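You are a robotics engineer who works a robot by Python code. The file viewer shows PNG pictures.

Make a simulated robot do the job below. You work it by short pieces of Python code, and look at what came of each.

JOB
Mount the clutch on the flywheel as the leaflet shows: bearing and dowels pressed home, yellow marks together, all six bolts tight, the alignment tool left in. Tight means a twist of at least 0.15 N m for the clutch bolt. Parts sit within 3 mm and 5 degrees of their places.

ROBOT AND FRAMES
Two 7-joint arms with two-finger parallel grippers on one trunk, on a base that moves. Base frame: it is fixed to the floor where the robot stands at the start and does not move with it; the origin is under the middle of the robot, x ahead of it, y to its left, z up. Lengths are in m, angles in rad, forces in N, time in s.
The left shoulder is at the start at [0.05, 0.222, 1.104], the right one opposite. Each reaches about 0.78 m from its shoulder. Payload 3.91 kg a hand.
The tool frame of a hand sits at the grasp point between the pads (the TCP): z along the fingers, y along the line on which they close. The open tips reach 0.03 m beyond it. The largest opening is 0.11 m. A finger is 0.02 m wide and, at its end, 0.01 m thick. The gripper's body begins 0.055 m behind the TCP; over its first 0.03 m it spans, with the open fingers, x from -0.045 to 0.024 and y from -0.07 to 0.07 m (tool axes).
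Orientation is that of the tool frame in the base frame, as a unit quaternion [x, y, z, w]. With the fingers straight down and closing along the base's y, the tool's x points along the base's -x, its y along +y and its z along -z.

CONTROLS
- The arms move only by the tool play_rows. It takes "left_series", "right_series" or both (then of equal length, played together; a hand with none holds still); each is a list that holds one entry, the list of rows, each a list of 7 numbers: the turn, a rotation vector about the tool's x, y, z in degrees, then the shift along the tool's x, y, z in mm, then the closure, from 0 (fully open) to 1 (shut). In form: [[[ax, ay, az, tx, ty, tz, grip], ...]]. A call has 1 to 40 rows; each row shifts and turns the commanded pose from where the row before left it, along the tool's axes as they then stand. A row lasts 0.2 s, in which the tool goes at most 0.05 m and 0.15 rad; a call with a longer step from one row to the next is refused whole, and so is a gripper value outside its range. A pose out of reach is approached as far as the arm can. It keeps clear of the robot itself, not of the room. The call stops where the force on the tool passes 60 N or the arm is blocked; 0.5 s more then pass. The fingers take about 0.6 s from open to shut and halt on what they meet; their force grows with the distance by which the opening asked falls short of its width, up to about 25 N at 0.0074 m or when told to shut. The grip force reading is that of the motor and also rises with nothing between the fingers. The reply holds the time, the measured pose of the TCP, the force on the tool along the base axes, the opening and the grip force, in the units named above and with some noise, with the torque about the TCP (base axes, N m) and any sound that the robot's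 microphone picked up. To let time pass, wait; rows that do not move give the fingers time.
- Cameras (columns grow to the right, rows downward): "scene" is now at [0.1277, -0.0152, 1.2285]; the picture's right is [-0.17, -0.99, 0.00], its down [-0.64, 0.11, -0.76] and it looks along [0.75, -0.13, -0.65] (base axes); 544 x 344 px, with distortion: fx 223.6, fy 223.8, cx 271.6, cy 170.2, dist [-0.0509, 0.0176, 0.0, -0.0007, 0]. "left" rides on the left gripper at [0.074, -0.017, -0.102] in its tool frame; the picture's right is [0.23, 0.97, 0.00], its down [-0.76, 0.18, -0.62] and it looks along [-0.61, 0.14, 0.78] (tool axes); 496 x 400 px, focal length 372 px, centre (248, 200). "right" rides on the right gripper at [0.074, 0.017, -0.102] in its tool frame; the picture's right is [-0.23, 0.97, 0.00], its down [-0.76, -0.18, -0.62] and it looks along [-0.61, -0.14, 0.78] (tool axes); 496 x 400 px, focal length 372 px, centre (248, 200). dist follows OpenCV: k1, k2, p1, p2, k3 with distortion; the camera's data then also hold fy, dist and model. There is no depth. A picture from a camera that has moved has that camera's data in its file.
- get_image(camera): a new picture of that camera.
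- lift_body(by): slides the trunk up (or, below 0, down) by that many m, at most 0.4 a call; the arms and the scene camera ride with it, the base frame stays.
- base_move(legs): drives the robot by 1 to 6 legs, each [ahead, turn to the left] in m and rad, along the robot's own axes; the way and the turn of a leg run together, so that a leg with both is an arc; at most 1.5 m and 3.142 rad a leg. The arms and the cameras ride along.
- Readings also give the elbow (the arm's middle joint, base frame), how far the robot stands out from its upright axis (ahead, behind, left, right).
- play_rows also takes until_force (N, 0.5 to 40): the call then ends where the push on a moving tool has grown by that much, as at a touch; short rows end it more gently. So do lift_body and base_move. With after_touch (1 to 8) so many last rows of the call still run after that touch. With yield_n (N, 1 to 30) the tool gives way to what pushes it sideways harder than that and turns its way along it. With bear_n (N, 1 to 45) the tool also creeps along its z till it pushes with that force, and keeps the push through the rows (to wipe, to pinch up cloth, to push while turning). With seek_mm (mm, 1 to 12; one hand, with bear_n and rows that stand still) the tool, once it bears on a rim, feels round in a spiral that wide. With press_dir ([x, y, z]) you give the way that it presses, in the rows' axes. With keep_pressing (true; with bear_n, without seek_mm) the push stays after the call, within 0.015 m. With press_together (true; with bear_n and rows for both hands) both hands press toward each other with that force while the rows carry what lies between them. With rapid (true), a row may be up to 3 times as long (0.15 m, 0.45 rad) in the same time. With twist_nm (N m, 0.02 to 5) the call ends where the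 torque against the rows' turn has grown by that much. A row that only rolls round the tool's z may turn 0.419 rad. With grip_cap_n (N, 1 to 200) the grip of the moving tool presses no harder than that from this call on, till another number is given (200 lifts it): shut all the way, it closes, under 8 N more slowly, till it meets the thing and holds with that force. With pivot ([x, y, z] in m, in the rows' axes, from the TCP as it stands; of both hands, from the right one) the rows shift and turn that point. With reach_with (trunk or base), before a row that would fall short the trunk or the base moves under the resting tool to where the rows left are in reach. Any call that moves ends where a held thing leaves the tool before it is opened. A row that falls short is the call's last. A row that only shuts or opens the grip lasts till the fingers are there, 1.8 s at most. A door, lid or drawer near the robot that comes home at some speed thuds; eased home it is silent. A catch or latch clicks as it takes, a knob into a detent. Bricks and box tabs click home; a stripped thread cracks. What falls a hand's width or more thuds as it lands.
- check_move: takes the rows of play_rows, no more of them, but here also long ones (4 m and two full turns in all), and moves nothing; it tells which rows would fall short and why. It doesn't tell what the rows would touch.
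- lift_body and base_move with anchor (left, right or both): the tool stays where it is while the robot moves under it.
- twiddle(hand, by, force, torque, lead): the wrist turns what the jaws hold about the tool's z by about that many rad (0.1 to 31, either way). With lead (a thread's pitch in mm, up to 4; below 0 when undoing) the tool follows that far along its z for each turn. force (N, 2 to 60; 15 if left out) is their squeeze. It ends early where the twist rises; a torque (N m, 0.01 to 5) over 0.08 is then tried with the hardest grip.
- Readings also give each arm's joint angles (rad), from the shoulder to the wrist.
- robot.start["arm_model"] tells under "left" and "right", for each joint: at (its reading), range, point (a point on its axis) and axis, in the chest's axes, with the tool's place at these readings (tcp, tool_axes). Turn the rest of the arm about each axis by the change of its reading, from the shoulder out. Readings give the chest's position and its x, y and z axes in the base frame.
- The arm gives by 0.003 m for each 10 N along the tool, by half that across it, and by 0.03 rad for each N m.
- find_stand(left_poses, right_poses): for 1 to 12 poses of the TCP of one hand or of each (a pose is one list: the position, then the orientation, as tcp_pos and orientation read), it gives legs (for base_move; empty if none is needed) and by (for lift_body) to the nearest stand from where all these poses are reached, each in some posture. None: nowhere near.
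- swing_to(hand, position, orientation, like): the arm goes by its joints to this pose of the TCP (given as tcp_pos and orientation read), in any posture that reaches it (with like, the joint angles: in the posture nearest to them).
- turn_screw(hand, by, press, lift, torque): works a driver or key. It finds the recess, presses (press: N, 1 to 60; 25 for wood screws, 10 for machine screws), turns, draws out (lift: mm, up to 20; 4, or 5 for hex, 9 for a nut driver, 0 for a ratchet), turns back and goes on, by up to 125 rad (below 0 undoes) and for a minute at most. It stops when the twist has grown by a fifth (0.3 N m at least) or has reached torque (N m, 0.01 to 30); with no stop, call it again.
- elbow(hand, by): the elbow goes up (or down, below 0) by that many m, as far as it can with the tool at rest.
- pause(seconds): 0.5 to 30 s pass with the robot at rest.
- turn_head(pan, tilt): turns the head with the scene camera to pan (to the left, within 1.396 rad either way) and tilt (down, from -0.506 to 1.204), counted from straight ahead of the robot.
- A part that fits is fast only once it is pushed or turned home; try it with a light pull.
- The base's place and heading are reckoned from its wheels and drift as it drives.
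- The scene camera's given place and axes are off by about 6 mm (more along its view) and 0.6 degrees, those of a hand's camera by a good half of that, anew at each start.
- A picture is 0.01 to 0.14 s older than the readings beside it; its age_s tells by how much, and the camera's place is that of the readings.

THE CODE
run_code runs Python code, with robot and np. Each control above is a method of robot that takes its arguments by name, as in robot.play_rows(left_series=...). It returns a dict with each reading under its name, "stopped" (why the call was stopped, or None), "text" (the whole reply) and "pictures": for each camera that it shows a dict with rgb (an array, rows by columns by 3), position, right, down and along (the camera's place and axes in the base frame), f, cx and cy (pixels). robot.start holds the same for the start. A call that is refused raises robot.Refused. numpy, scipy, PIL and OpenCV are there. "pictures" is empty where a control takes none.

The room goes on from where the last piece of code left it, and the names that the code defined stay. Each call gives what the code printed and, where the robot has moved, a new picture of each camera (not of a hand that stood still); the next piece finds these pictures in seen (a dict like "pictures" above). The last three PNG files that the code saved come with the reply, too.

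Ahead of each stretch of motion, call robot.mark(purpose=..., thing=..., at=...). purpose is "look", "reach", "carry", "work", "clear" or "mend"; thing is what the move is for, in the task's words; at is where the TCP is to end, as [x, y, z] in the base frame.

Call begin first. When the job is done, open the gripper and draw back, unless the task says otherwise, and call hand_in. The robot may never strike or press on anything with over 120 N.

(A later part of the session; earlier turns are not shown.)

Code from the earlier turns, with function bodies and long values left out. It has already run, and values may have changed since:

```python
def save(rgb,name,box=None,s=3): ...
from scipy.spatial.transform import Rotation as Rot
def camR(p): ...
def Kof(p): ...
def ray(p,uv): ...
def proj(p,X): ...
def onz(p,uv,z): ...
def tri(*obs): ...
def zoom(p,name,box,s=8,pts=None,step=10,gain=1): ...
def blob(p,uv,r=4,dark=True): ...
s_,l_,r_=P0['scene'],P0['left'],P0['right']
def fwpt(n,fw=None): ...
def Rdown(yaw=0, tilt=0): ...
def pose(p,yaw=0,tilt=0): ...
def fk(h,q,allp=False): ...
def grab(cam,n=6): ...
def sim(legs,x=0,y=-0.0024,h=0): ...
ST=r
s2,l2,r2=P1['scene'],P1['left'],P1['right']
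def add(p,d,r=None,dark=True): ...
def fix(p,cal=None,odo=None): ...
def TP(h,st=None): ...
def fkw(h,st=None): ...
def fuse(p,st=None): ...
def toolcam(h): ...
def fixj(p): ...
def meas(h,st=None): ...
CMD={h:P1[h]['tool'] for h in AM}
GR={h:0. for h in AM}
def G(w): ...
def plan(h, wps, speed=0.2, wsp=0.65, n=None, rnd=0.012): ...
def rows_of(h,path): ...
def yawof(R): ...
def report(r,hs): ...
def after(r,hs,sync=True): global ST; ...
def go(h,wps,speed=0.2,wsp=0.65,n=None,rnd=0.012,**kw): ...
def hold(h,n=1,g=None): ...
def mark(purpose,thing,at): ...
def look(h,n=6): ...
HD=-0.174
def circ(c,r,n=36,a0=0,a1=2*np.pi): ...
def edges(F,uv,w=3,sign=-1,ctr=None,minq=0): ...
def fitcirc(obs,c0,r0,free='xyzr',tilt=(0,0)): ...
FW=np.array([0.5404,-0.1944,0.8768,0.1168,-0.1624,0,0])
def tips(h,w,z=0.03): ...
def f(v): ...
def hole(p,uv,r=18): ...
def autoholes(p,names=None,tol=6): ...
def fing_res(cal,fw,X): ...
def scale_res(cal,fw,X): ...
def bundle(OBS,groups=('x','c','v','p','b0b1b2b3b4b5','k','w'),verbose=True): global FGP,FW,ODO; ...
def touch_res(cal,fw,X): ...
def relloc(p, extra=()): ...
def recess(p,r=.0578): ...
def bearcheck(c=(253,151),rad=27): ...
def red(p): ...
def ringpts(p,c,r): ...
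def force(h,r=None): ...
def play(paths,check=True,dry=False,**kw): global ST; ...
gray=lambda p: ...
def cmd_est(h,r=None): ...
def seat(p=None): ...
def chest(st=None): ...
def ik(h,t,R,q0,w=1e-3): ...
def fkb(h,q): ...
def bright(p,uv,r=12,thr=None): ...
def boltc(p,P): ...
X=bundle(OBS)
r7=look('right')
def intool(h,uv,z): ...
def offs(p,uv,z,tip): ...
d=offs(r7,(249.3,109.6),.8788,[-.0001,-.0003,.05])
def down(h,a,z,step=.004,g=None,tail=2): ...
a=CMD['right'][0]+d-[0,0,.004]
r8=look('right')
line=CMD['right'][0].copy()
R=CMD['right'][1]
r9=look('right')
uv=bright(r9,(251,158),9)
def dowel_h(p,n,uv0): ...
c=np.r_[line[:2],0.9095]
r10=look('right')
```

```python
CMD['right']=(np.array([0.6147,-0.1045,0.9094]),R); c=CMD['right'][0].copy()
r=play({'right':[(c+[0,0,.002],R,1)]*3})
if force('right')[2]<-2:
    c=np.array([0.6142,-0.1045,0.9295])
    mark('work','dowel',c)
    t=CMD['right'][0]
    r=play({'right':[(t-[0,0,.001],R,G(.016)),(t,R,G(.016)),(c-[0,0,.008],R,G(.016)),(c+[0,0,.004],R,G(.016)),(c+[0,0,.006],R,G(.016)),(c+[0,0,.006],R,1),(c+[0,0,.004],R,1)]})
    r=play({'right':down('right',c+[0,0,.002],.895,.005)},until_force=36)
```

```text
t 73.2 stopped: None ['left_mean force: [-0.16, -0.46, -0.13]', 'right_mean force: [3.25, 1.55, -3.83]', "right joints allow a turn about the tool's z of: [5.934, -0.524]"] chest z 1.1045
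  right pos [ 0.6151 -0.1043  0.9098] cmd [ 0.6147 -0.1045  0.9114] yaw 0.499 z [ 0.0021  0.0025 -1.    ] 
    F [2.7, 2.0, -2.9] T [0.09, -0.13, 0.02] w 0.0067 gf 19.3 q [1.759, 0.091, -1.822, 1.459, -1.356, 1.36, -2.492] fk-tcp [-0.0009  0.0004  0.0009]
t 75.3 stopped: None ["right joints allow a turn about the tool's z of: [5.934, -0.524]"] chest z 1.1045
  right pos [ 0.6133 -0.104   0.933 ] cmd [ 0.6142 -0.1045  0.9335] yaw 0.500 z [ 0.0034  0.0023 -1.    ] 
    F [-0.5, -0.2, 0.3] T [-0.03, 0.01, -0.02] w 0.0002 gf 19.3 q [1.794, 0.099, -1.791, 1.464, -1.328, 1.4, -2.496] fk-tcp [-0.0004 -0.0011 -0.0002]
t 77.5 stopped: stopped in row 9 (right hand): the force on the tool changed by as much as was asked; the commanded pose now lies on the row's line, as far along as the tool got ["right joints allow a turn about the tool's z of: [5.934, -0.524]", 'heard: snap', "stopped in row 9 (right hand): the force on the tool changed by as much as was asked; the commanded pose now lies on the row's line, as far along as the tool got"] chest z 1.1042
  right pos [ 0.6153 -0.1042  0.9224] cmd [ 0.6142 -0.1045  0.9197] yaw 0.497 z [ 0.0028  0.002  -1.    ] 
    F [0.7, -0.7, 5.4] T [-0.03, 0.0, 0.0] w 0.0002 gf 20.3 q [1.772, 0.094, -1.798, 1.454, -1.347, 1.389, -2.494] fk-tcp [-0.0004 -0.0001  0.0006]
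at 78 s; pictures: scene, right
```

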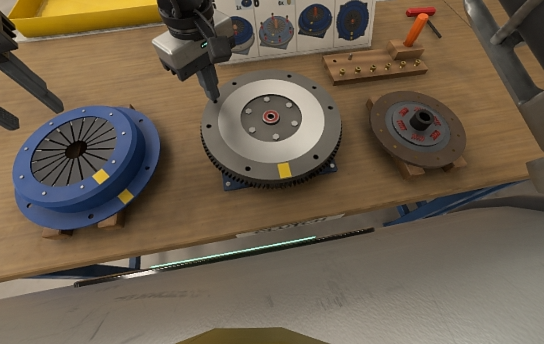

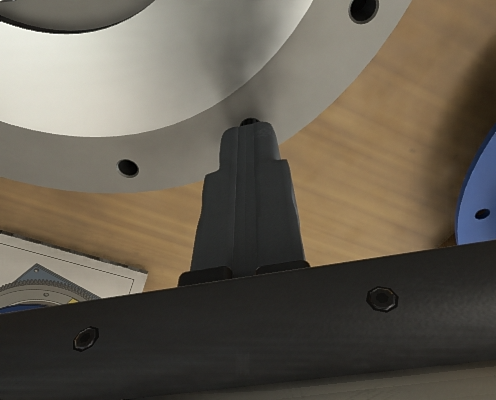

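```python
def pullcheck(h,c,w,ztop,pull=.0025):
    R=CMD[h][1]; c=np.array(c); top=np.r_[c[:2],ztop]
    r=play({h:[(top,R,GR[h]),(top,R,G(w)),(top,R,G(w))]}); p=look(h); CMD[h]=(p['tool'][0],R)
    r=play({h:[((top+c)/2,R,G(w)),(c,R,G(w)),(c,R,1.),(c,R,1.),(c,R,1.)]+[(c+[0,0,pull],R,1.)]*4})
    return force(h),p
mark('work','dowel',[0.6140,-0.1043,0.913])
f,p=pullcheck('right',[0.6140,-0.1043,0.9125],.016,.926); dowel_h(p,'d0',(250,142))
p=look('right'); dowel_h(p,'d0',(251,158))
if f[2]<-2.5:
    t,R=CMD['right']; tgt=np.r_[X['w1'][:2],0.90]
    mark('reach','dowel',tgt)
    r=play({'right':[(t-[0,0,.001],R,G(.018)),(t,R,G(.018))]})
    r=go('right',[(t+[0,0,.045],None,None),(tgt+[-.01,.03,.045],Rdown(HD),G(.02)),(tgt,None,None)])
    r11=look('right'); uv=bright(r11,proj(fix(r11),X['w1'])); d=offs(r11,uv,.85,[0,0,.03])
```

```text
t 78.5 stopped: None ['left_mean force: [-0.24, 0.22, 0.16]', 'right_mean force: [0.14, -0.08, -0.18]', "right joints allow a turn about the tool's z of: [5.934, -0.524]"] chest z 1.1045
  right pos [ 0.6133 -0.1041  0.9277] cmd [ 0.614  -0.1043  0.926 ] yaw 0.499 z [ 0.0024  0.0003 -1.    ] 
    F [0.6, -0.4, 0.5] T [0.0, -0.01, 0.01] w 0.016 gf 0.1 q [1.78, 0.098, -1.791, 1.464, -1.342, 1.398, -2.491] fk-tcp [-0.0007 -0.0008 -0.0004]
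t 80.9 stopped: None ['left_mean force: [0.02, 0.18, -0.15]', 'right_mean force: [2.28, -0.2, -4.77]', "right joints allow a turn about the tool's z of: [5.934, -0.524]"] chest z 1.1045
  right pos [ 0.6138 -0.1046  0.9125] cmd [ 0.614  -0.1043  0.915 ] yaw 0.497 z [ 0.0041  0.0005 -1.    ] 
    F [2.2, -0.2, -5.5] T [0.03, -0.12, 0.01] w 0.0064 gf 25.4 q [1.754, 0.096, -1.808, 1.464, -1.367, 1.374, -2.485] fk-tcp [ 0.0006 -0.0008 -0.0005]
top px [250.6336 141.7446] top [ 0.6139 -0.1044  0.8936] hole [ 0.6139 -0.1043  0.8788]
top px [251.1679 161.0799] top [ 0.6142 -0.1053  0.8935] hole [ 0.6139 -0.1043  0.8788]
t 81.6 stopped: None ["right joints allow a turn about the tool's z of: [5.934, -0.524]"] chest z 1.1046
  right pos [ 0.6139 -0.105   0.9147] cmd [ 0.614  -0.1043  0.915 ] yaw 0.498 z [ 0.0045  0.0011 -1.    ] 
    F [-0.7, 1.1, -0.1] T [0.01, 0.0, 0.01] w 0.0176 gf 0.1 q [1.758, 0.096, -1.805, 1.463, -1.363, 1.377, -2.487] fk-tcp [0.0003 0.0006 0.0009]
t 84.6 stopped: None ["right joints allow a turn about the tool's z of: [5.76, -0.175]"] chest z 1.106
  right pos [ 0.6838 -0.4629  0.8989] cmd [ 0.6838 -0.4622  0.9   ] yaw -0.172 z [ 0.0001  0.0035 -1.    ] 
    F [0.0, 1.0, -0.6] T [-0.03, 0.0, 0.03] w 0.021 gf 0.0 q [1.7, 0.677, -1.887, 1.103, -1.37, 1.408, -2.751] fk-tcp [ 0.0008  0.0002 -0.0005]
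hole [ 0.6834 -0.4619  0.85  ] offset [-0.0006  0.0008 -0.0189]
at 85 s; pictures: scene, right
```

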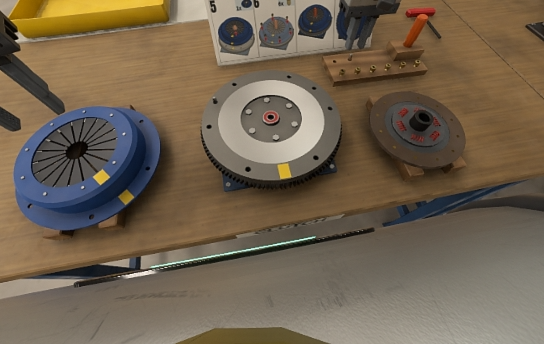

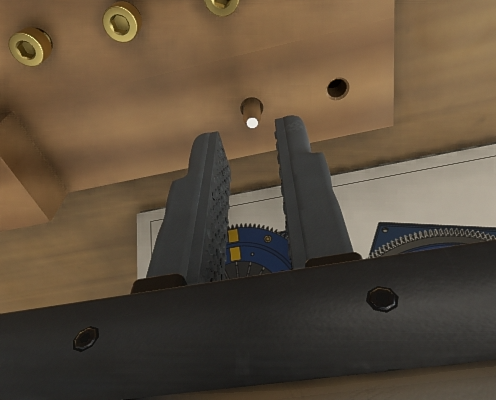

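```python
t,R=CMD['right']; tgt=np.r_[(t+d)[:2],0.8715]
mark('reach','dowel',tgt)
p=plan('right',[(tgt,R,G(.016))],speed=.07); p+=[(tgt,R,1.)]*3
r=play({'right':p})
t=tgt; tgt=np.r_[X['d1'][:2],0.946]
mark('carry','dowel',tgt)
p=[(t+[0,0,z],R,1.) for z in (.005,.015,.03)]; old=CMD['right']; CMD['right']=p[-1][:2]
p+=plan('right',[(t+[0,0,.085],None,None),(tgt+[0,0,.02],Rdown(0.1),None),(tgt,None,None)],speed=.17); CMD['right']=old
r=play({'right':p})
def holec(p,P,r=.0048):
    q=fix(p); P=np.array(P); uv=hole(p,proj(q,P))
    return uv
r12=look('right'); uv=bright(r12,(251,158),9); tip=intool('right',uv,.0212); print(uv,tip, holec(r12,X['d1']))
zoom(r12,'a.png',(190,80,310,190),8,proj(fix(r12),circ(X['d1'],.0048,16)),gain=1.3)
```

```text
t 86.6 stopped: None ['left_mean force: [0.04, 0.06, 0.03]', 'right_mean force: [-0.11, -0.38, 0.03]', "right joints allow a turn about the tool's z of: [5.76, -0.175]"] chest z 1.106
  right pos [ 0.6835 -0.4608  0.8711] cmd [ 0.6832 -0.4614  0.8715] yaw -0.170 z [ 0.0013  0.0041 -1.    ] 
    F [0.1, -0.5, -0.2] T [-0.01, -0.03, 0.02] w 0.0065 gf 25.0 q [1.648, 0.67, -1.892, 1.1, -1.388, 1.354, -2.745] fk-tcp [ 0.001   0.0007 -0.0004]
t 89.7 stopped: None ["right joints allow a turn about the tool's z of: [5.585, -0.524]"] chest z 1.105
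  right pos [ 0.5808 -0.3032  0.9455] cmd [ 0.5813 -0.3042  0.946 ] yaw 0.100 z [ 0.0003  0.005  -1.    ] 
    F [-0.1, 0.7, 0.6] T [0.01, 0.02, 0.03] w 0.0065 gf 25.6 q [1.866, 0.721, -1.847, 1.822, -1.372, 1.44, -2.358] fk-tcp [ 0.0001 -0.0006  0.    ]
[251.6807 160.6478] [-0.0012 -0.0002  0.0212] [251.2927 105.8624]
at 90 s; pictures: scene, right, a.png
```

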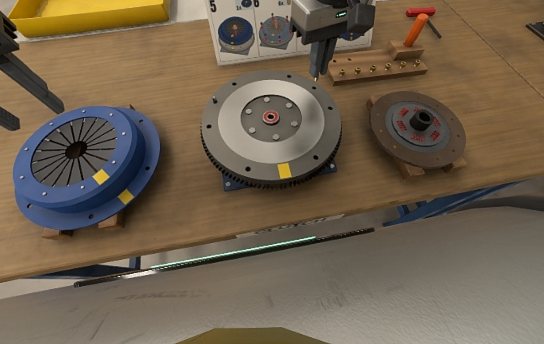

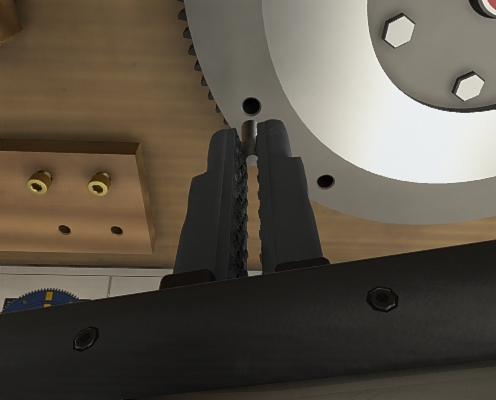

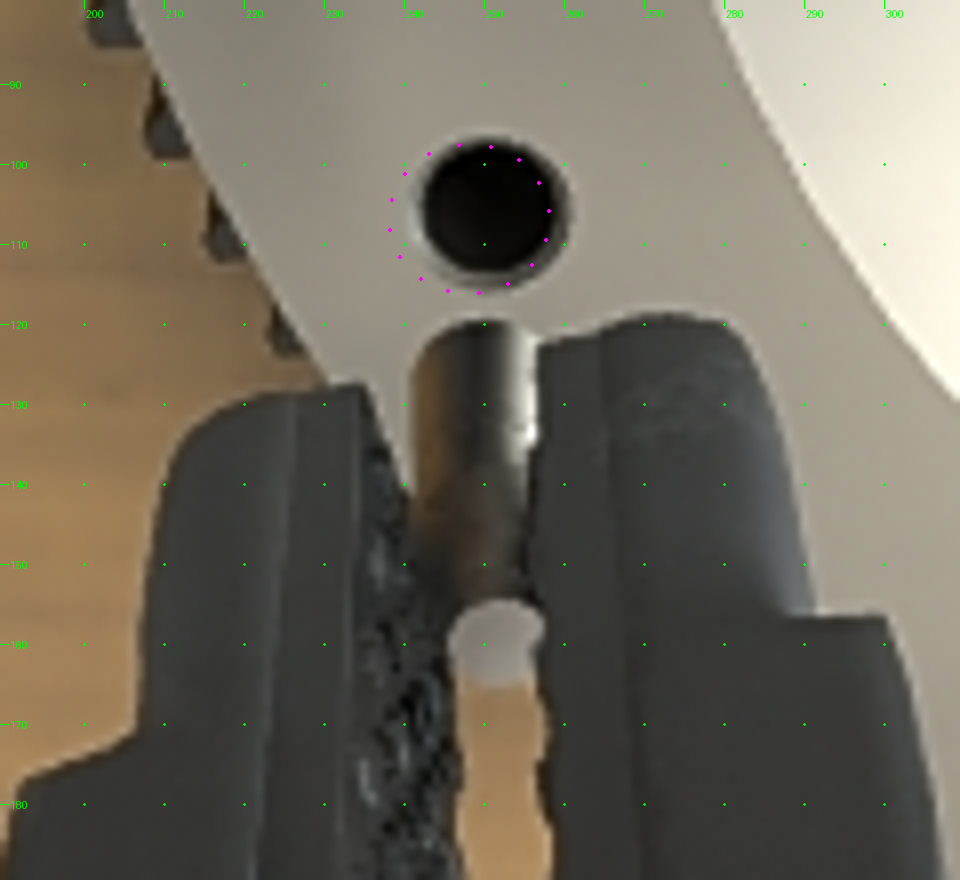

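```python
d=offs(r12,(251.0,106.3),.8788,[-.0008,-.0003,.05])
a=CMD['right'][0]+d-[0,0,.008]
mark('work','dowel',np.r_[a[:2],.92])
r=play({'right':down('right',a,.908,.004)},until_force=5)
t,R=CMD['right']; z=meas('right')[0][2]
if z<0.923:
    CMD['right']=(np.r_[t[:2],z+.0005],R); t=CMD['right'][0]; c=np.r_[a[:2]+[.0006,0],0.9295]
    r=play({'right':[(t,R,G(.016)),(t,R,G(.016)),(c+[0,0,.003],R,G(.016)),(c+[0,0,.007],R,G(.016)),(c+[0,0,.007],R,1),(c+[0,0,.004],R,1)]})
    r=play({'right':down('right',c+[0,0,.002],.893,.005)},until_force=36)
```

```text
hole [ 0.5811 -0.3028  0.8788] offset [-0.0008  0.0005 -0.0172]
t 91.8 stopped: stopped in row 8 (right hand): the force on the tool changed by as much as was asked; the commanded pose now lies on the row's line, as far along as the tool got ["right joints allow a turn about the tool's z of: [5.585, -0.524]", "stopped in row 8 (right hand): the force on the tool changed by as much as was asked; the commanded pose now lies on the row's line, as far along as the tool got"] chest z 1.1049
  right pos [ 0.5812 -0.303   0.9203] cmd [ 0.5805 -0.3037  0.9227] yaw 0.100 z [-0.001   0.0049 -1.    ] 
    F [0.7, 1.0, -4.8] T [-0.03, -0.02, 0.01] w 0.0067 gf 24.6 q [1.834, 0.714, -1.89, 1.829, -1.41, 1.381, -2.347] fk-tcp [-0.0012  0.0005 -0.0011]
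t 94.5 stopped: None ["right joints allow a turn about the tool's z of: [5.585, -0.524]"] chest z 1.105
  right pos [ 0.5812 -0.3019  0.9344] cmd [ 0.5811 -0.3037  0.9335] yaw 0.101 z [ 0.0014  0.0049 -1.    ] 
    F [-0.6, 0.9, -0.1] T [-0.01, -0.01, -0.01] w 0.0001 gf 20.0 q [1.855, 0.714, -1.869, 1.826, -1.388, 1.41, -2.351] fk-tcp [-0.0001  0.0004 -0.    ]
t 96.7 stopped: stopped in row 8 (right hand): the force on the tool changed by as much as was asked; the commanded pose now lies on the row's line, as far along as the tool got ["right joints allow a turn about the tool's z of: [5.585, -0.524]", 'heard: snap', "stopped in row 8 (right hand): the force on the tool changed by as much as was asked; the commanded pose now lies on the row's line, as far along as the tool got"] chest z 1.1047
  right pos [ 0.5821 -0.3027  0.9228] cmd [ 0.5811 -0.3037  0.9207] yaw 0.100 z [ 0.0117  0.0012 -0.9999] 
    F [0.9, -1.1, 4.2] T [-0.04, -0.01, 0.02] w 0.0001 gf 19.1 q [1.827, 0.716, -1.871, 1.833, -1.424, 1.389, -2.34] fk-tcp [-0.0004  0.0022 -0.0004]
at 97 s; pictures: scene, right
```

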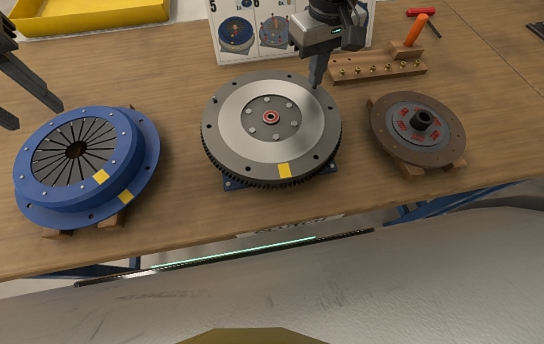

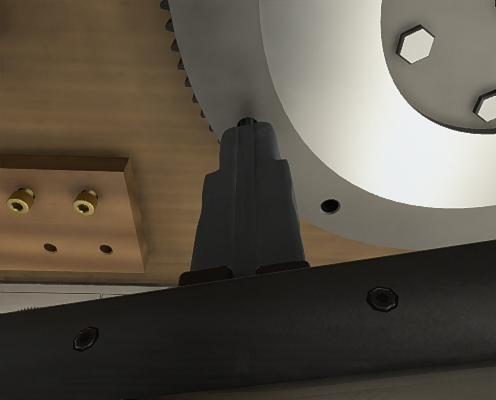

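```python
def sync(h,p=None):
    p=p or look(h); t,Rm=p['tool']; e=(CMD[h][1].inv()*Rm).magnitude(); CMD[h]=(t,Rm if e>.007 else CMD[h][1]); return p
def pullcheck(h,c,w,ztop,pull=.0025):
    R=CMD[h][1]; c=np.array(c); top=np.r_[c[:2],ztop]
    r=play({h:[(top,R,GR[h]),(top,R,G(w))]}); p=sync(h)
    r=play({h:[((top+c)/2,R,G(w)),(c,R,G(w)),(c,R,1.),(c,R,1.)]+[(c+[0,0,pull],R,1.)]*4})
    return force(h),p
mark('work','dowel',[0.5812,-0.3032,0.913])
f,p=pullcheck('right',[0.5812,-0.3032,0.9125],.016,.926); dowel_h(p,'d1',(250,142))
if f[2]<-2.5:
    t,R=CMD['right']; tgt=np.r_[FW[:2],0.93]
    mark('mend','bearing',tgt)
    r=play({'right':[(t-[0,0,.001],R,G(.018)),(t,R,G(.018))]})
    r=go('right',[(t+[0,0,.04],None,G(.025)),(tgt+[0,0,.02],Rdown(0.1),G(.042)),(tgt,None,None)],speed=.15)
    r13=look('right'); seat(r13)
```

```text
t 97.3 stopped: None ["right joints allow a turn about the tool's z of: [5.585, -0.524]"] chest z 1.1049
  right pos [ 0.5812 -0.3021  0.9259] cmd [ 0.5812 -0.3032  0.926 ] yaw 0.102 z [ 0.0003 -0.0036 -1.    ] 
    F [0.6, -1.1, 1.1] T [0.0, -0.03, -0.03] w 0.0159 gf 0.0 q [1.833, 0.709, -1.866, 1.826, -1.41, 1.407, -2.342] fk-tcp [0.0002 0.0023 0.0015]
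t 99.6 stopped: None ['left_mean force: [-0.29, 0.27, 0.01]', 'right_mean force: [0.48, -0.1, -4.19]', "right joints allow a turn about the tool's z of: [5.585, -0.524]"] chest z 1.1049
  right pos [ 0.5809 -0.3038  0.9133] cmd [ 0.5812 -0.3032  0.915 ] yaw 0.101 z [-0.0009 -0.0041 -1.    ] 
    F [0.7, 0.0, -4.7] T [-0.01, 0.01, 0.02] w 0.0063 gf 25.3 q [1.808, 0.712, -1.878, 1.829, -1.435, 1.386, -2.339] fk-tcp [-0.0006  0.0022 -0.    ]
top px [247.2579 140.4504] top [ 0.5813 -0.3041  0.8907] hole [ 0.5813 -0.3042  0.8788]
t 100.2 stopped: None ["right joints allow a turn about the tool's z of: [5.585, -0.524]"] chest z 1.105
  right pos [ 0.5813 -0.3033  0.9156] cmd [ 0.5812 -0.3032  0.915 ] yaw 0.100 z [-0.0005 -0.0043 -1.    ] 
    F [-0.2, 0.1, 0.3] T [0.01, 0.01, 0.0] w 0.0184 gf 0.1 q [1.81, 0.712, -1.876, 1.827, -1.433, 1.389, -2.34] fk-tcp [-0.0005  0.0008 -0.0014]
t 102.4 stopped: None ["right joints allow a turn about the tool's z of: [5.411, -1.047]"] chest z 1.1052
  right pos [ 0.5401 -0.1945  0.9305] cmd [ 0.5399 -0.1948  0.93  ] yaw 0.100 z [-0.0011 -0.0003 -1.    ] 
    F [0.0, -0.1, 0.2] T [-0.01, 0.0, 0.0] w 0.0429 gf 0.0 q [1.84, 0.473, -1.817, 1.946, -1.389, 1.374, -1.99] fk-tcp [-0.0004  0.0006 -0.0002]
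recess [ 0.5399 -0.1945  0.8798] bearing above face mm 1.21 r 13.27 0.374 120 (array([ 0.54  , -0.194 ,  0.881 ,  0.0133,  0.0007, -0.0026]), 0.051)
at 102 s; pictures: scene, right
```

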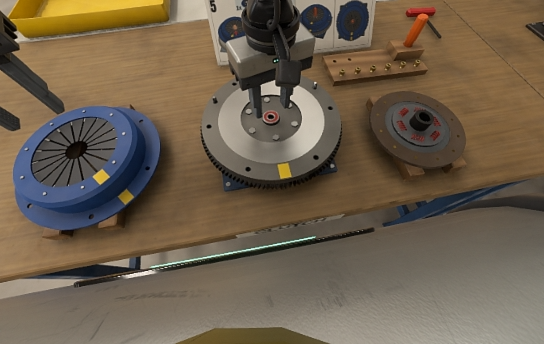

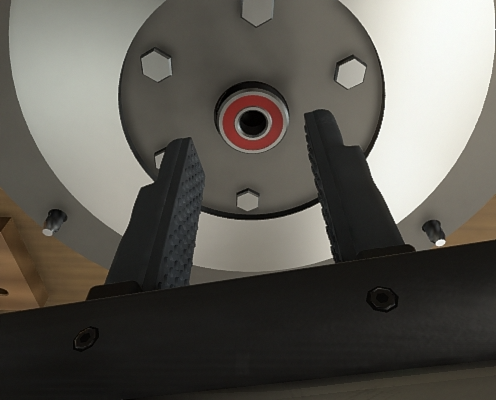

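```python
dowel_h(r13,'d1',(47,232)); dowel_h(r13,'d0',(440,242))
x,e=fitcirc([(fix(r13),recess(r13))],FW[:3],.058,'xyz'); d=x[:3]-r13['tool'][0]
t,R=CMD['right']; c=np.r_[(t+d)[:2],0.9063]; cB=c.copy()
mark('mend','bearing',c)
p=plan('right',[(c,R,G(.039))],speed=.06); p+=[(c,R,1.)]*3+[(c+[0,0,z],R,1.) for z in (.003,.012,.028,.038,.04)]
r=play({'right':p},grip_cap_n=14)
r14=look('right'); e=ringpts(r14,0,0); print('in tool',fitcirc([(fix(toolcam('right')),e)],[0,0,.023],.01335,'xyzab'))
r=play({'right':[(c+[0,0,z],R,1.) for z in (.033,.022,.014,.011)]})
r=play({'right':down('right',c+[0,0,.009],c[2]-.006,.0015)},until_force=4)
r15=seat(look('right'))
```

```text
top px [ 48.0845 231.51  ] top [ 0.5815 -0.304   0.8923] hole [ 0.5813 -0.3042  0.8788]
top px [439.988  242.3891] top [ 0.6138 -0.1041  0.8931] hole [ 0.6139 -0.1043  0.8788]
t 105.9 stopped: None ["right joints allow a turn about the tool's z of: [5.411, -1.047]"] chest z 1.1057
  right pos [ 0.5402 -0.1954  0.9469] cmd [ 0.5398 -0.1947  0.9463] yaw 0.101 z [-0.      0.0009 -1.    ] 
    F [0.7, -0.4, -1.7] T [0.0, -0.01, -0.02] w 0.0314 gf 12.3 q [1.871, 0.478, -1.799, 1.943, -1.351, 1.395, -2.0] fk-tcp [-0.0005 -0.0003 -0.0008]
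in tool (array([-0.0004, -0.0001,  0.026 ,  0.0134, -0.002 , -0.0138]), 0.032)
t 107.1 stopped: None ["right joints allow a turn about the tool's z of: [5.411, -1.047]"] chest z 1.1057
  right pos [ 0.5393 -0.1952  0.9175] cmd [ 0.5398 -0.1947  0.9173] yaw 0.100 z [-0.0004  0.0006 -1.    ] 
    F [0.1, 0.7, -1.1] T [0.02, -0.03, -0.01] w 0.0314 gf 12.6 q [1.817, 0.471, -1.838, 1.95, -1.419, 1.349, -1.983] fk-tcp [ 0.0003 -0.0007 -0.0006]
t 109.8 stopped: stopped in row 11 (right hand): the force on the tool changed by as much as was asked; the commanded pose now lies on the row's line, as far along as the tool got ["right joints allow a turn about the tool's z of: [5.061, -1.047]", "stopped in row 11 (right hand): the force on the tool changed by as much as was asked; the commanded pose now lies on the row's line, as far along as the tool got"] chest z 1.1057
  right pos [ 0.5396 -0.1952  0.9061] cmd [ 0.5398 -0.1947  0.9066] yaw 0.101 z [-0.0013  0.0004 -1.    ] 
    F [-0.4, 0.3, -1.0] T [-0.01, 0.0, 0.0] w 0.0314 gf 12.4 q [1.794, 0.466, -1.852, 1.948, -1.445, 1.333, -1.977] fk-tcp [-0.0007  0.     -0.0009]
recess [ 0.5396 -0.1951  0.8797] bearing above face mm 1.57 r 13.22 0.309 120 (array([ 0.5396, -0.1955,  0.8813,  0.0133,  0.0048, -0.0005]), 0.044)
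at 110 s; pictures: scene, right
```

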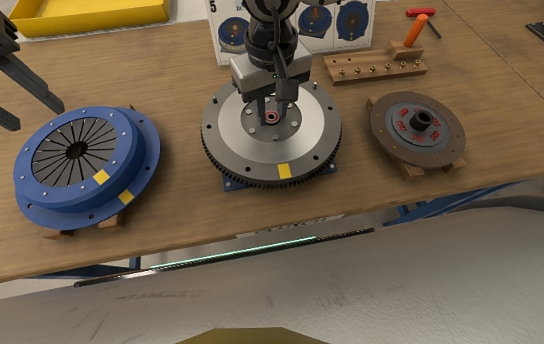

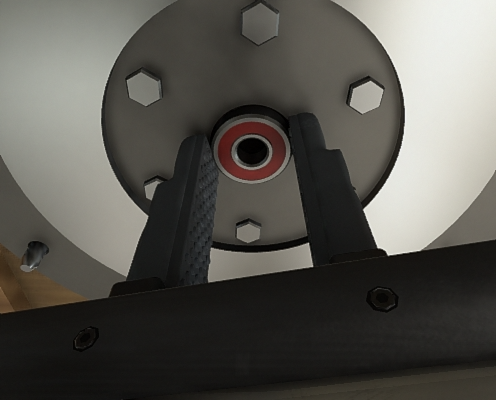

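```python
ex=np.array([np.cos(HD),np.sin(HD),0]); ey=np.array([-np.sin(HD),np.cos(HD),0]); ez=np.array([0,0,1.])
def Rax(x,z): return Rot.from_matrix(np.array([x,np.cross(z,x),z]).T)
RRh=Rax(-ex,ey); RLh=Rax(ez,-ey); H=np.array([0.545,-0.185,0.99])
tr=H-0.031*ey; tl=H+(0.031+0.035)*ey
t=CMD['right'][0]
def paths(tl,n=20):
    pr=[(t+[0,0,.004],CMD['right'][1],1.),(t+[0,0,.014],CMD['right'][1],1.)]
    old=CMD['right']; CMD['right']=pr[-1][:2]; pr+=plan('right',[(t+[0,0,.05],None,None),(tr,RRh,None)],n=n-2); CMD['right']=old
    pl=plan('left',[(tl,RLh,G(.044))],n=n)
    return {'left':pl,'right':pr}
play(paths(tl),dry=True); play(paths(H+0.030*ey),dry=True)
for h,p in paths(tl).items():
    q=np.array(ST[h+'_joint angles'])
    for i,(a,Q,g) in enumerate(p):
        q,e=ik(h,a,Q,q)
        if i%4==3: print(h,q.round(2),round(e,4),fkb(h,q)[2][3].round(2))
```

```text
CHECK 20 every row is in reach
CHECK 20 every row is in reach
left [ 1.78  1.1  -1.5   2.04 -1.09  1.62 -1.6 ] 0.0 [0.46 0.37 1.14]
left [ 1.66  1.07 -1.49  1.97 -0.9   1.38 -1.5 ] 0.0 [0.47 0.36 1.12]
left [ 1.5   1.05 -1.48  1.95 -0.71  1.09 -1.46] 0.0 [0.47 0.36 1.1 ]
left [ 1.28  1.01 -1.44  1.98 -0.5   0.77 -1.51] 0.0 [0.48 0.35 1.06]
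left [ 1.02  0.91 -1.32  2.   -0.32  0.51 -1.64] 0.0 [0.48 0.33 1.01]
right [ 1.87  0.5  -1.77  1.95 -1.33  1.4  -2.01] 0.0 [ 0.43 -0.46  1.18]
right [ 1.75  0.77 -1.66  2.02 -1.25  1.15 -2.15] 0.0 [ 0.38 -0.52  1.14]
right [ 1.54  0.98 -1.55  2.05 -1.04  0.9  -2.42] 0.0 [ 0.33 -0.56  1.1 ]
right [ 1.22  1.09 -1.37  2.03 -0.66  0.73 -2.84] 0.0 [ 0.29 -0.57  1.06]
right [ 0.61  0.99 -0.8   1.99 -0.56  0.79 -3.  ] 0.0 [ 0.26 -0.55  0.97]
at 110 s; pictures: scene
```

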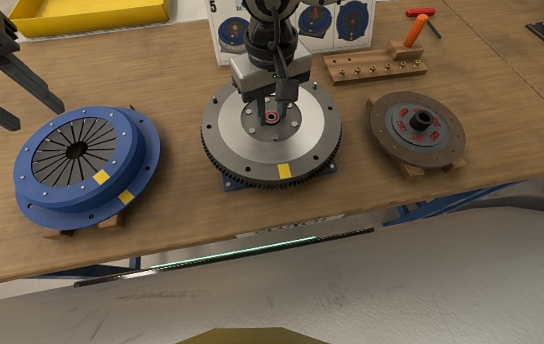

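```python
a=np.radians(35); RRh=Rax(-ex*np.cos(a)+ez*np.sin(a),ey); RLh=Rax(ex*np.sin(a)+ez*np.cos(a),-ey)
H=np.array([0.545,-0.185,0.997]); tr=H-0.031*ey; tl=H+(0.031+0.035)*ey
mark('mend','bearing',tr)
r=play(paths(tl,22))
l20=look('left'); r16=look('right')
for h,p in (('left',l20),('right',r16)):
    try:
        e=ringpts(p,0,0); print(h,'in tool',fitcirc([(fix(toolcam(h)),e)],[0,0,.04],.01335,'xyzab'))
    except Exception as er: print(er)
zoom(l20,'a.png',(180,50,330,170),8,gain=1.5)
```

```text
t 114.6 stopped: None ["left joints allow a turn about the tool's z of: [2.618, -5.061]", "right joints allow a turn about the tool's z of: [6.283, -1.047]"] chest z 1.1059
  left pos [ 0.5549 -0.1196  0.9971] cmd [ 0.5564 -0.12    0.997 ] yaw 1.394 z [-0.178  -0.984  -0.0024] 
    F [0.2, 0.0, -1.0] T [0.0, -0.01, 0.0] w 0.0421 gf 0.1 q [1.131, 0.927, -1.426, 2.016, -0.19, 0.499, -1.108] fk-tcp [ 0.0006  0.0007 -0.0002]
  right pos [ 0.5406 -0.2166  0.9965] cmd [ 0.5396 -0.2155  0.997 ] yaw -1.737 z [ 0.1695  0.9855 -0.0031] 
    F [-0.5, 0.4, -0.5] T [0.01, 0.04, 0.02] w 0.0314 gf 11.8 q [1.007, 1.107, -1.276, 1.995, -0.206, 0.714, -2.674] fk-tcp [-0.0011  0.0002  0.0003]
left in tool (array([ 0.0016, -0.0025,  0.062 ,  0.0134,  0.0074,  0.0105]), 0.072)
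right in tool (array([ 0.0415,  0.0377, -0.0222,  0.0134,  0.7266, -0.5706]), 1.013)
at 115 s; pictures: scene, right, left, a.png
```

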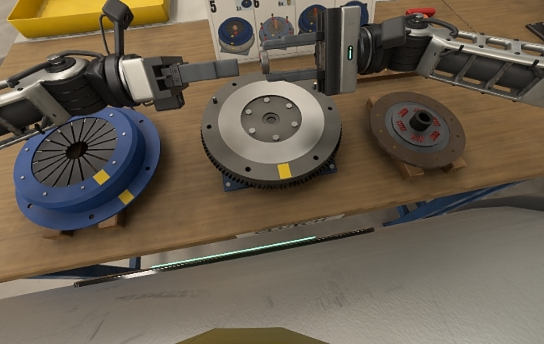

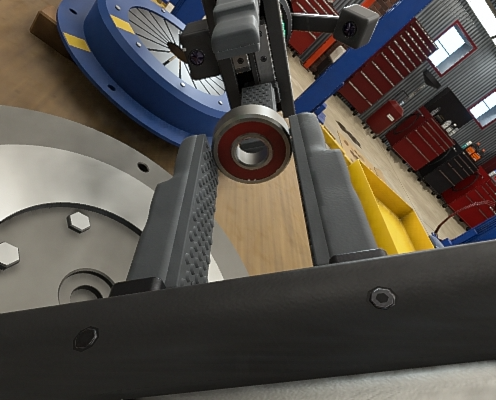

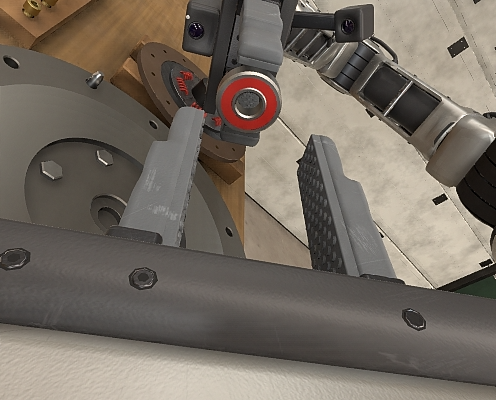

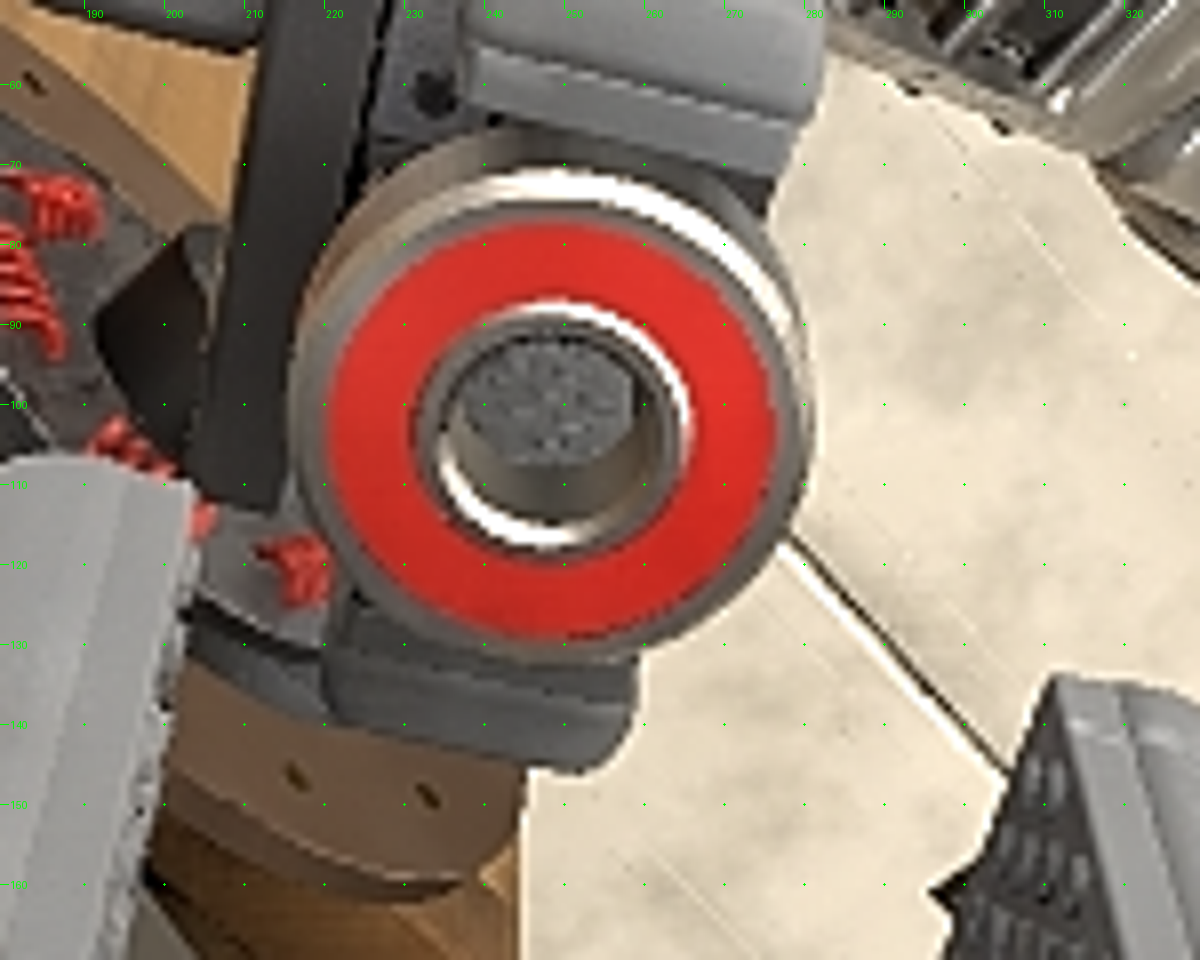

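```python
t,R=CMD['left']; tgt=t+R.apply([.0016,-.0025,.0372])
mark('mend','bearing',tgt)
r=go('left',[(t+R.apply([.0016,-.0025,.015]),None,None),(tgt,None,None)],speed=.06,rnd=.003)
def ringfit(h,p,c0=(0,0,.025)):
    q=fix(toolcam(h)); c0=np.array(c0,float)
    for w in (6,3):
        E=edges(red(p),proj(q,circ(c0,.01335,60)),w,-1,minq=.04); x,e=fitcirc([(q,E)],c0,.01335,'xyzab'); c0=x[:3]
    print(h,'in tool',x,e,len(E)); return x
l21=look('left'); x=ringfit('left',l21)
```

```text
t 115.9 stopped: None ["left joints allow a turn about the tool's z of: [2.618, -5.236]"] chest z 1.1058
  left pos [ 0.5524 -0.1565  0.9967] cmd [ 0.5529 -0.1571  0.9969] yaw 1.394 z [-0.1788 -0.9839 -0.0036] 
    F [-0.1, -0.4, 0.6] T [0.0, 0.0, -0.02] w 0.0421 gf 0.0 q [1.155, 0.808, -1.45, 1.984, -0.222, 0.412, -1.079] fk-tcp [ 0.0002 -0.0004  0.0002]
left in tool [-0.0006  0.0005  0.0253  0.0134  0.0141 -0.0053] 0.07 60
at 116 s; pictures: scene, left
```

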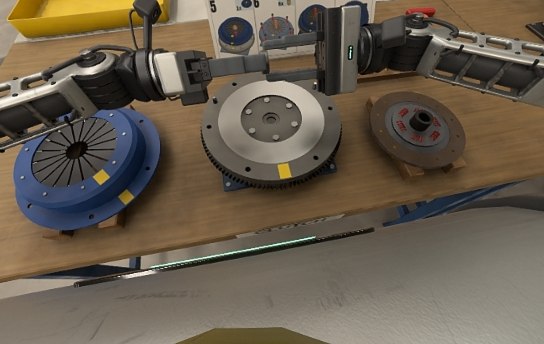

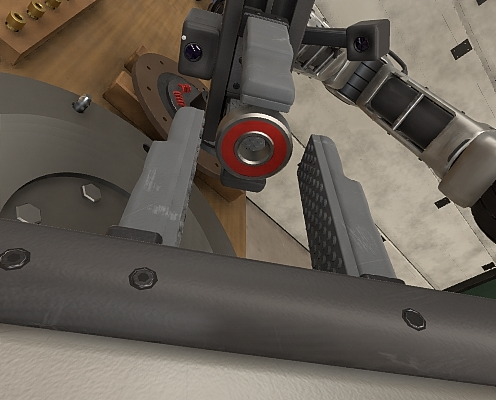

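```python
t,R=CMD['left']; tgt=t+R.apply([-.0005,.0004,.0006])
r=play({'left':[(tgt,R,G(.038))]+[(tgt,R,1.)]*3},grip_cap_n=14)
assert 0.029<r['left_gripper_width']<0.033
t,R=CMD['right']
mark('clear','bearing',t-.03*ey)
r=play({'right':[(t,R,G(.046)),(t,R,G(.046)),(t-.008*ey,R,G(.05)),(t-.03*ey,R,G(.055))]})
tgt=np.r_[FW[:2],0.922]; hubpre=np.r_[X['hub'][:2],0.96]
mark('carry','bearing',tgt)
pl=plan('left',[(tgt+[0,0,.035],Rdown(0.41),None),(tgt,None,None)],n=18)
pr=plan('right',[(hubpre+[0,0,.025],Rdown(HD),G(.06)),(hubpre,None,None)],n=18)
r=play({'left':pl,'right':pr})
l22=look('left'); x=ringfit('left',l22); r17=look('right')
y,e=fitcirc([(fix(l22),recess(l22))],FW[:3],.058,'xyz'); d=y[:3]-(l22['tool'][0]+l22['tool'][1].apply(x[:3])); print(y,d)
```

```text
t 117.5 stopped: None ['left_mean force: [-0.23, 0.36, 0.2]', 'right_mean force: [0.05, 0.29, -0.32]', "left joints allow a turn about the tool's z of: [2.618, -5.236]"] chest z 1.1058
  left pos [ 0.5521 -0.1569  0.997 ] cmd [ 0.5522 -0.1576  0.9967] yaw 1.393 z [-0.1788 -0.9839 -0.0034] 
    F [0.3, 0.1, -0.2] T [-0.01, 0.02, 0.0] w 0.031 gf 12.1 q [1.154, 0.81, -1.45, 1.988, -0.222, 0.41, -1.079] fk-tcp [-0.001   0.001  -0.0001]
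t 119.0 stopped: None ["right joints allow a turn about the tool's z of: [6.283, -1.047]"] chest z 1.1058
  right pos [ 0.5345 -0.2471  0.9965] cmd [ 0.5344 -0.2451  0.997 ] yaw -1.734 z [ 0.1701  0.9854 -0.0057] 
    F [-0.4, -0.3, -0.1] T [0.05, -0.05, 0.03] w 0.0555 gf 0.0 q [0.976, 1.18, -1.241, 1.974, -0.18, 0.806, -2.697] fk-tcp [-0.0006  0.0017  0.0001]
t 123.0 stopped: None ["left joints allow a turn about the tool's z of: [1.92, -3.316]", "right joints allow a turn about the tool's z of: [5.411, -0.524]"] chest z 1.1057
  left pos [ 0.5384 -0.1937  0.9213] cmd [ 0.5399 -0.1948  0.922 ] yaw 0.410 z [-0.0026  0.0048 -1.    ] 
    F [0.2, -0.7, -0.4] T [-0.05, 0.02, -0.04] w 0.031 gf 11.7 q [1.993, -0.014, -1.998, 1.623, -1.129, 1.159, -1.108] fk-tcp [ 0.0009 -0.0006  0.0003]
  right pos [ 0.4381 -0.4734  0.9601] cmd [ 0.438  -0.4717  0.96  ] yaw -0.176 z [ 0.0025  0.0021 -1.    ] 
    F [-1.2, 0.2, -0.2] T [-0.02, -0.01, 0.01] w 0.0581 gf 0.1 q [1.391, 1.506, -1.218, 2.178, -1.48, 1.716, -2.463] fk-tcp [ 0.     -0.      0.0002]
left in tool [-0.0005  0.      0.0257  0.0134  0.0159 -0.0075] 0.073 60
[ 0.5394 -0.1944  0.8796  0.058   0.      0.    ] [ 0.0005 -0.0008 -0.0164]
at 123 s; pictures: scene, right, left
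```

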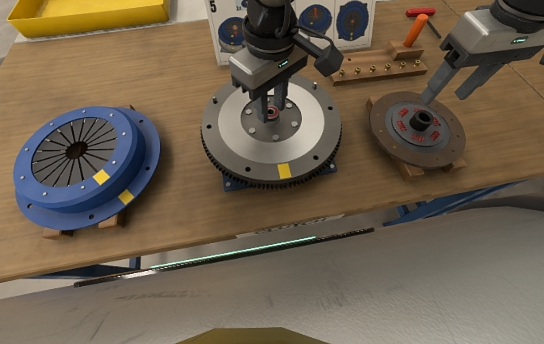

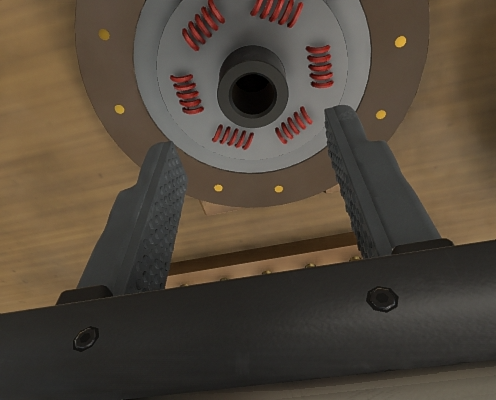

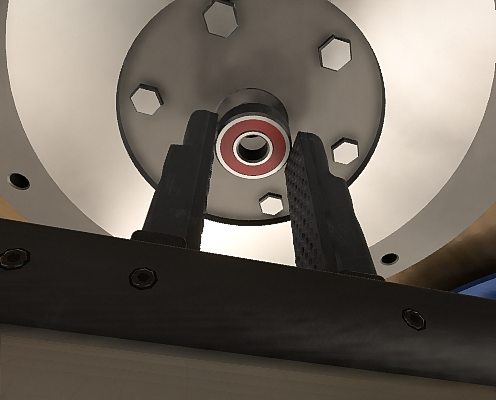

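```python
t,R=CMD['left']; a=t+[d[0]+.0001,d[1]+.0001,-.006]; cL=np.r_[a[:2],.906]
mark('work','bearing',cL)
r=play({'left':down('left',a,.899,.002)},until_force=5)
l23=seat(); x=ringfit('left',l23)
```

```text
t 125.1 stopped: stopped in row 8 (left hand): the force on the tool changed by as much as was asked; the commanded pose now lies on the row's line, as far along as the tool got ["left joints allow a turn about the tool's z of: [1.92, -3.316]", 'heard: snap', "stopped in row 8 (left hand): the force on the tool changed by as much as was asked; the commanded pose now lies on the row's line, as far along as the tool got"] chest z 1.1055
  left pos [ 0.5394 -0.1946  0.9065] cmd [ 0.5405 -0.1956  0.9065] yaw 0.411 z [-0.0038  0.0033 -1.    ] 
    F [-0.3, -0.8, 0.0] T [-0.06, -0.03, 0.02] w 0.031 gf 12.2 q [1.965, -0.024, -2.018, 1.62, -1.154, 1.134, -1.1] fk-tcp [-0.0006  0.0002 -0.0005]
recess [ 0.54   -0.194   0.8791] bearing above face mm 1.17 r 13.37 0.073 120 (array([ 0.54  , -0.194 ,  0.8802,  0.0134,  0.0051,  0.0051]), 0.069)
left in tool [-0.0004  0.      0.0256  0.0134  0.0029 -0.0084] 0.072 60
at 125 s; pictures: scene, left
```

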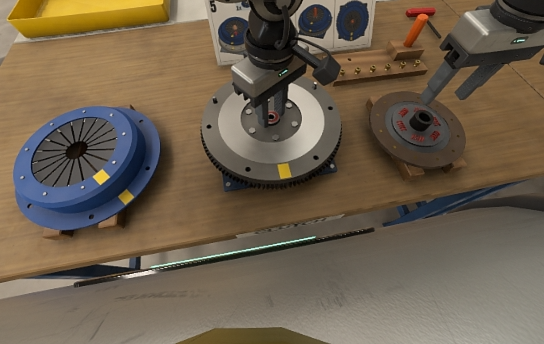

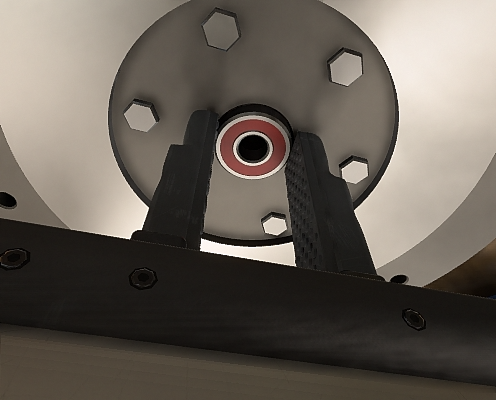

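```python
t,R=CMD['left']
r=play({'left':[(t-[0,0,z],R,1.) for z in (.004,.009,.012,.012,.012)]},grip_cap_n=200)
CMD['left']=(t-[0,0,.012],R); seat()
r=play({'left':[(t+[0,0,z],R,1.) for z in (-.005,0,.002,.002,.002,.002)]})
l24=seat()
```

```text
t 126.2 stopped: None ['left_mean force: [-1.92, 3.82, 20.6]', 'right_mean force: [-0.08, -0.32, -0.13]', "left joints allow a turn about the tool's z of: [1.92, -3.316]"] chest z 1.1056
  left pos [ 0.539  -0.1955  0.9049] cmd [ 0.5405 -0.1956  0.8945] yaw 0.413 z [-0.0005  0.0001 -1.    ] 
    F [-3.1, 5.5, 20.4] T [-0.39, -0.22, 0.04] w 0.0309 gf 24.3 q [1.958, -0.026, -2.019, 1.616, -1.161, 1.129, -1.096] fk-tcp [-0.0006  0.0001 -0.0005]
recess [ 0.5398 -0.1948  0.8791] bearing above face mm 1.19 r 13.36 0.064 120 (array([ 0.5398, -0.1949,  0.8803,  0.0134,  0.0035,  0.0023]), 0.061)
t 127.5 stopped: None ['left_mean force: [2.26, -3.31, -5.43]', 'right_mean force: [-0.28, -0.2, 0.15]', "left joints allow a turn about the tool's z of: [1.92, -3.316]"] chest z 1.1057
  left pos [ 0.5393 -0.1947  0.9049] cmd [ 0.5405 -0.1956  0.9085] yaw 0.412 z [-0.001   0.0023 -1.    ] 
    F [1.6, -3.9, -5.5] T [-0.08, -0.04, 0.06] w 0.031 gf 24.9 q [1.962, -0.023, -2.018, 1.625, -1.162, 1.131, -1.091] fk-tcp [-0.0003  0.0016 -0.0006]
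recess [ 0.54   -0.1943  0.8792] bearing above face mm 1.14 r 13.36 0.069 120 (array([ 0.54  , -0.1943,  0.8803,  0.0134,  0.0039,  0.004 ]), 0.066)
at 128 s; pictures: scene
```

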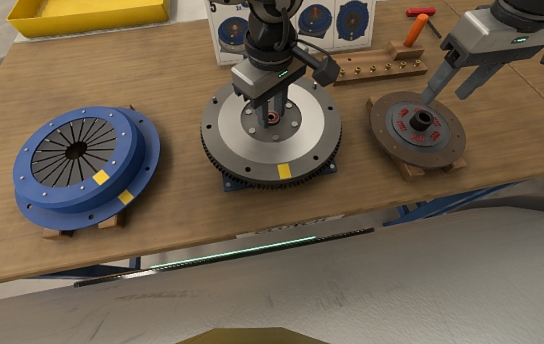

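```python
V=np.array([X['v%d'%i] for i in range(1,10)]); CC=V.mean(0); print('cover c',CC,np.linalg.norm(V-CC,axis=1))
for k in ('c0','c1','c2','c3'): v=X[k]-CC; print(k,X[k],np.linalg.norm(v[:2]),np.degrees(np.arctan2(v[1],v[0])))
print([round(np.degrees(np.arctan2(*(v-CC)[1::-1])),1) for v in V])
zf=X['c1'][2]; cc=lambda z:[CC[0],CC[1],z]
pts=np.r_[circ(cc(zf),.130,60),circ(cc(zf),.104,60),circ(cc(zf+.031),.104,60),circ(cc(zf+.037),.098,60),circ(cc(zf+.034),.018,20)]
zoom(l_,'a.png',(240,80,470,280),6,proj(fixj(l_),pts))
zoom(s2,'b.png',(0,95,170,240),8,proj(fixj(s2),pts))
zoom(r17,'c.png',(195,25,315,145),9,proj(fix(r17),np.r_[circ(X['hub'],.017),circ(X['hub'],.011),circ(X['hub']-[0,0,.022],.018,18,1.5,4.5)]),gain=1.8)
```

```text
cover c [0.5858 0.1513 0.8921] [0.0847 0.0847 0.0847 0.0849 0.0848 0.0847 0.0845 0.0847 0.0847]
c0 [0.6444 0.0505 0.8535] 0.11657462717073053 -59.815020478352686
c1 [0.5279 0.0493 0.8534] 0.11730978857655726 -119.55096991321263
c2 [0.4684 0.1493 0.8534] 0.11741726041939332 -179.02540342302038
c3 [0.5255 0.2509 0.8534] 0.11642725431264166 121.15708397131974
[np.float64(-129.4), np.float64(-169.4), np.float64(-89.2), np.float64(-49.3), np.float64(-9.3), np.float64(30.7), np.float64(70.8), np.float64(110.7), np.float64(150.6)]
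at 128 s; pictures: a.png, b.png, c.png
```

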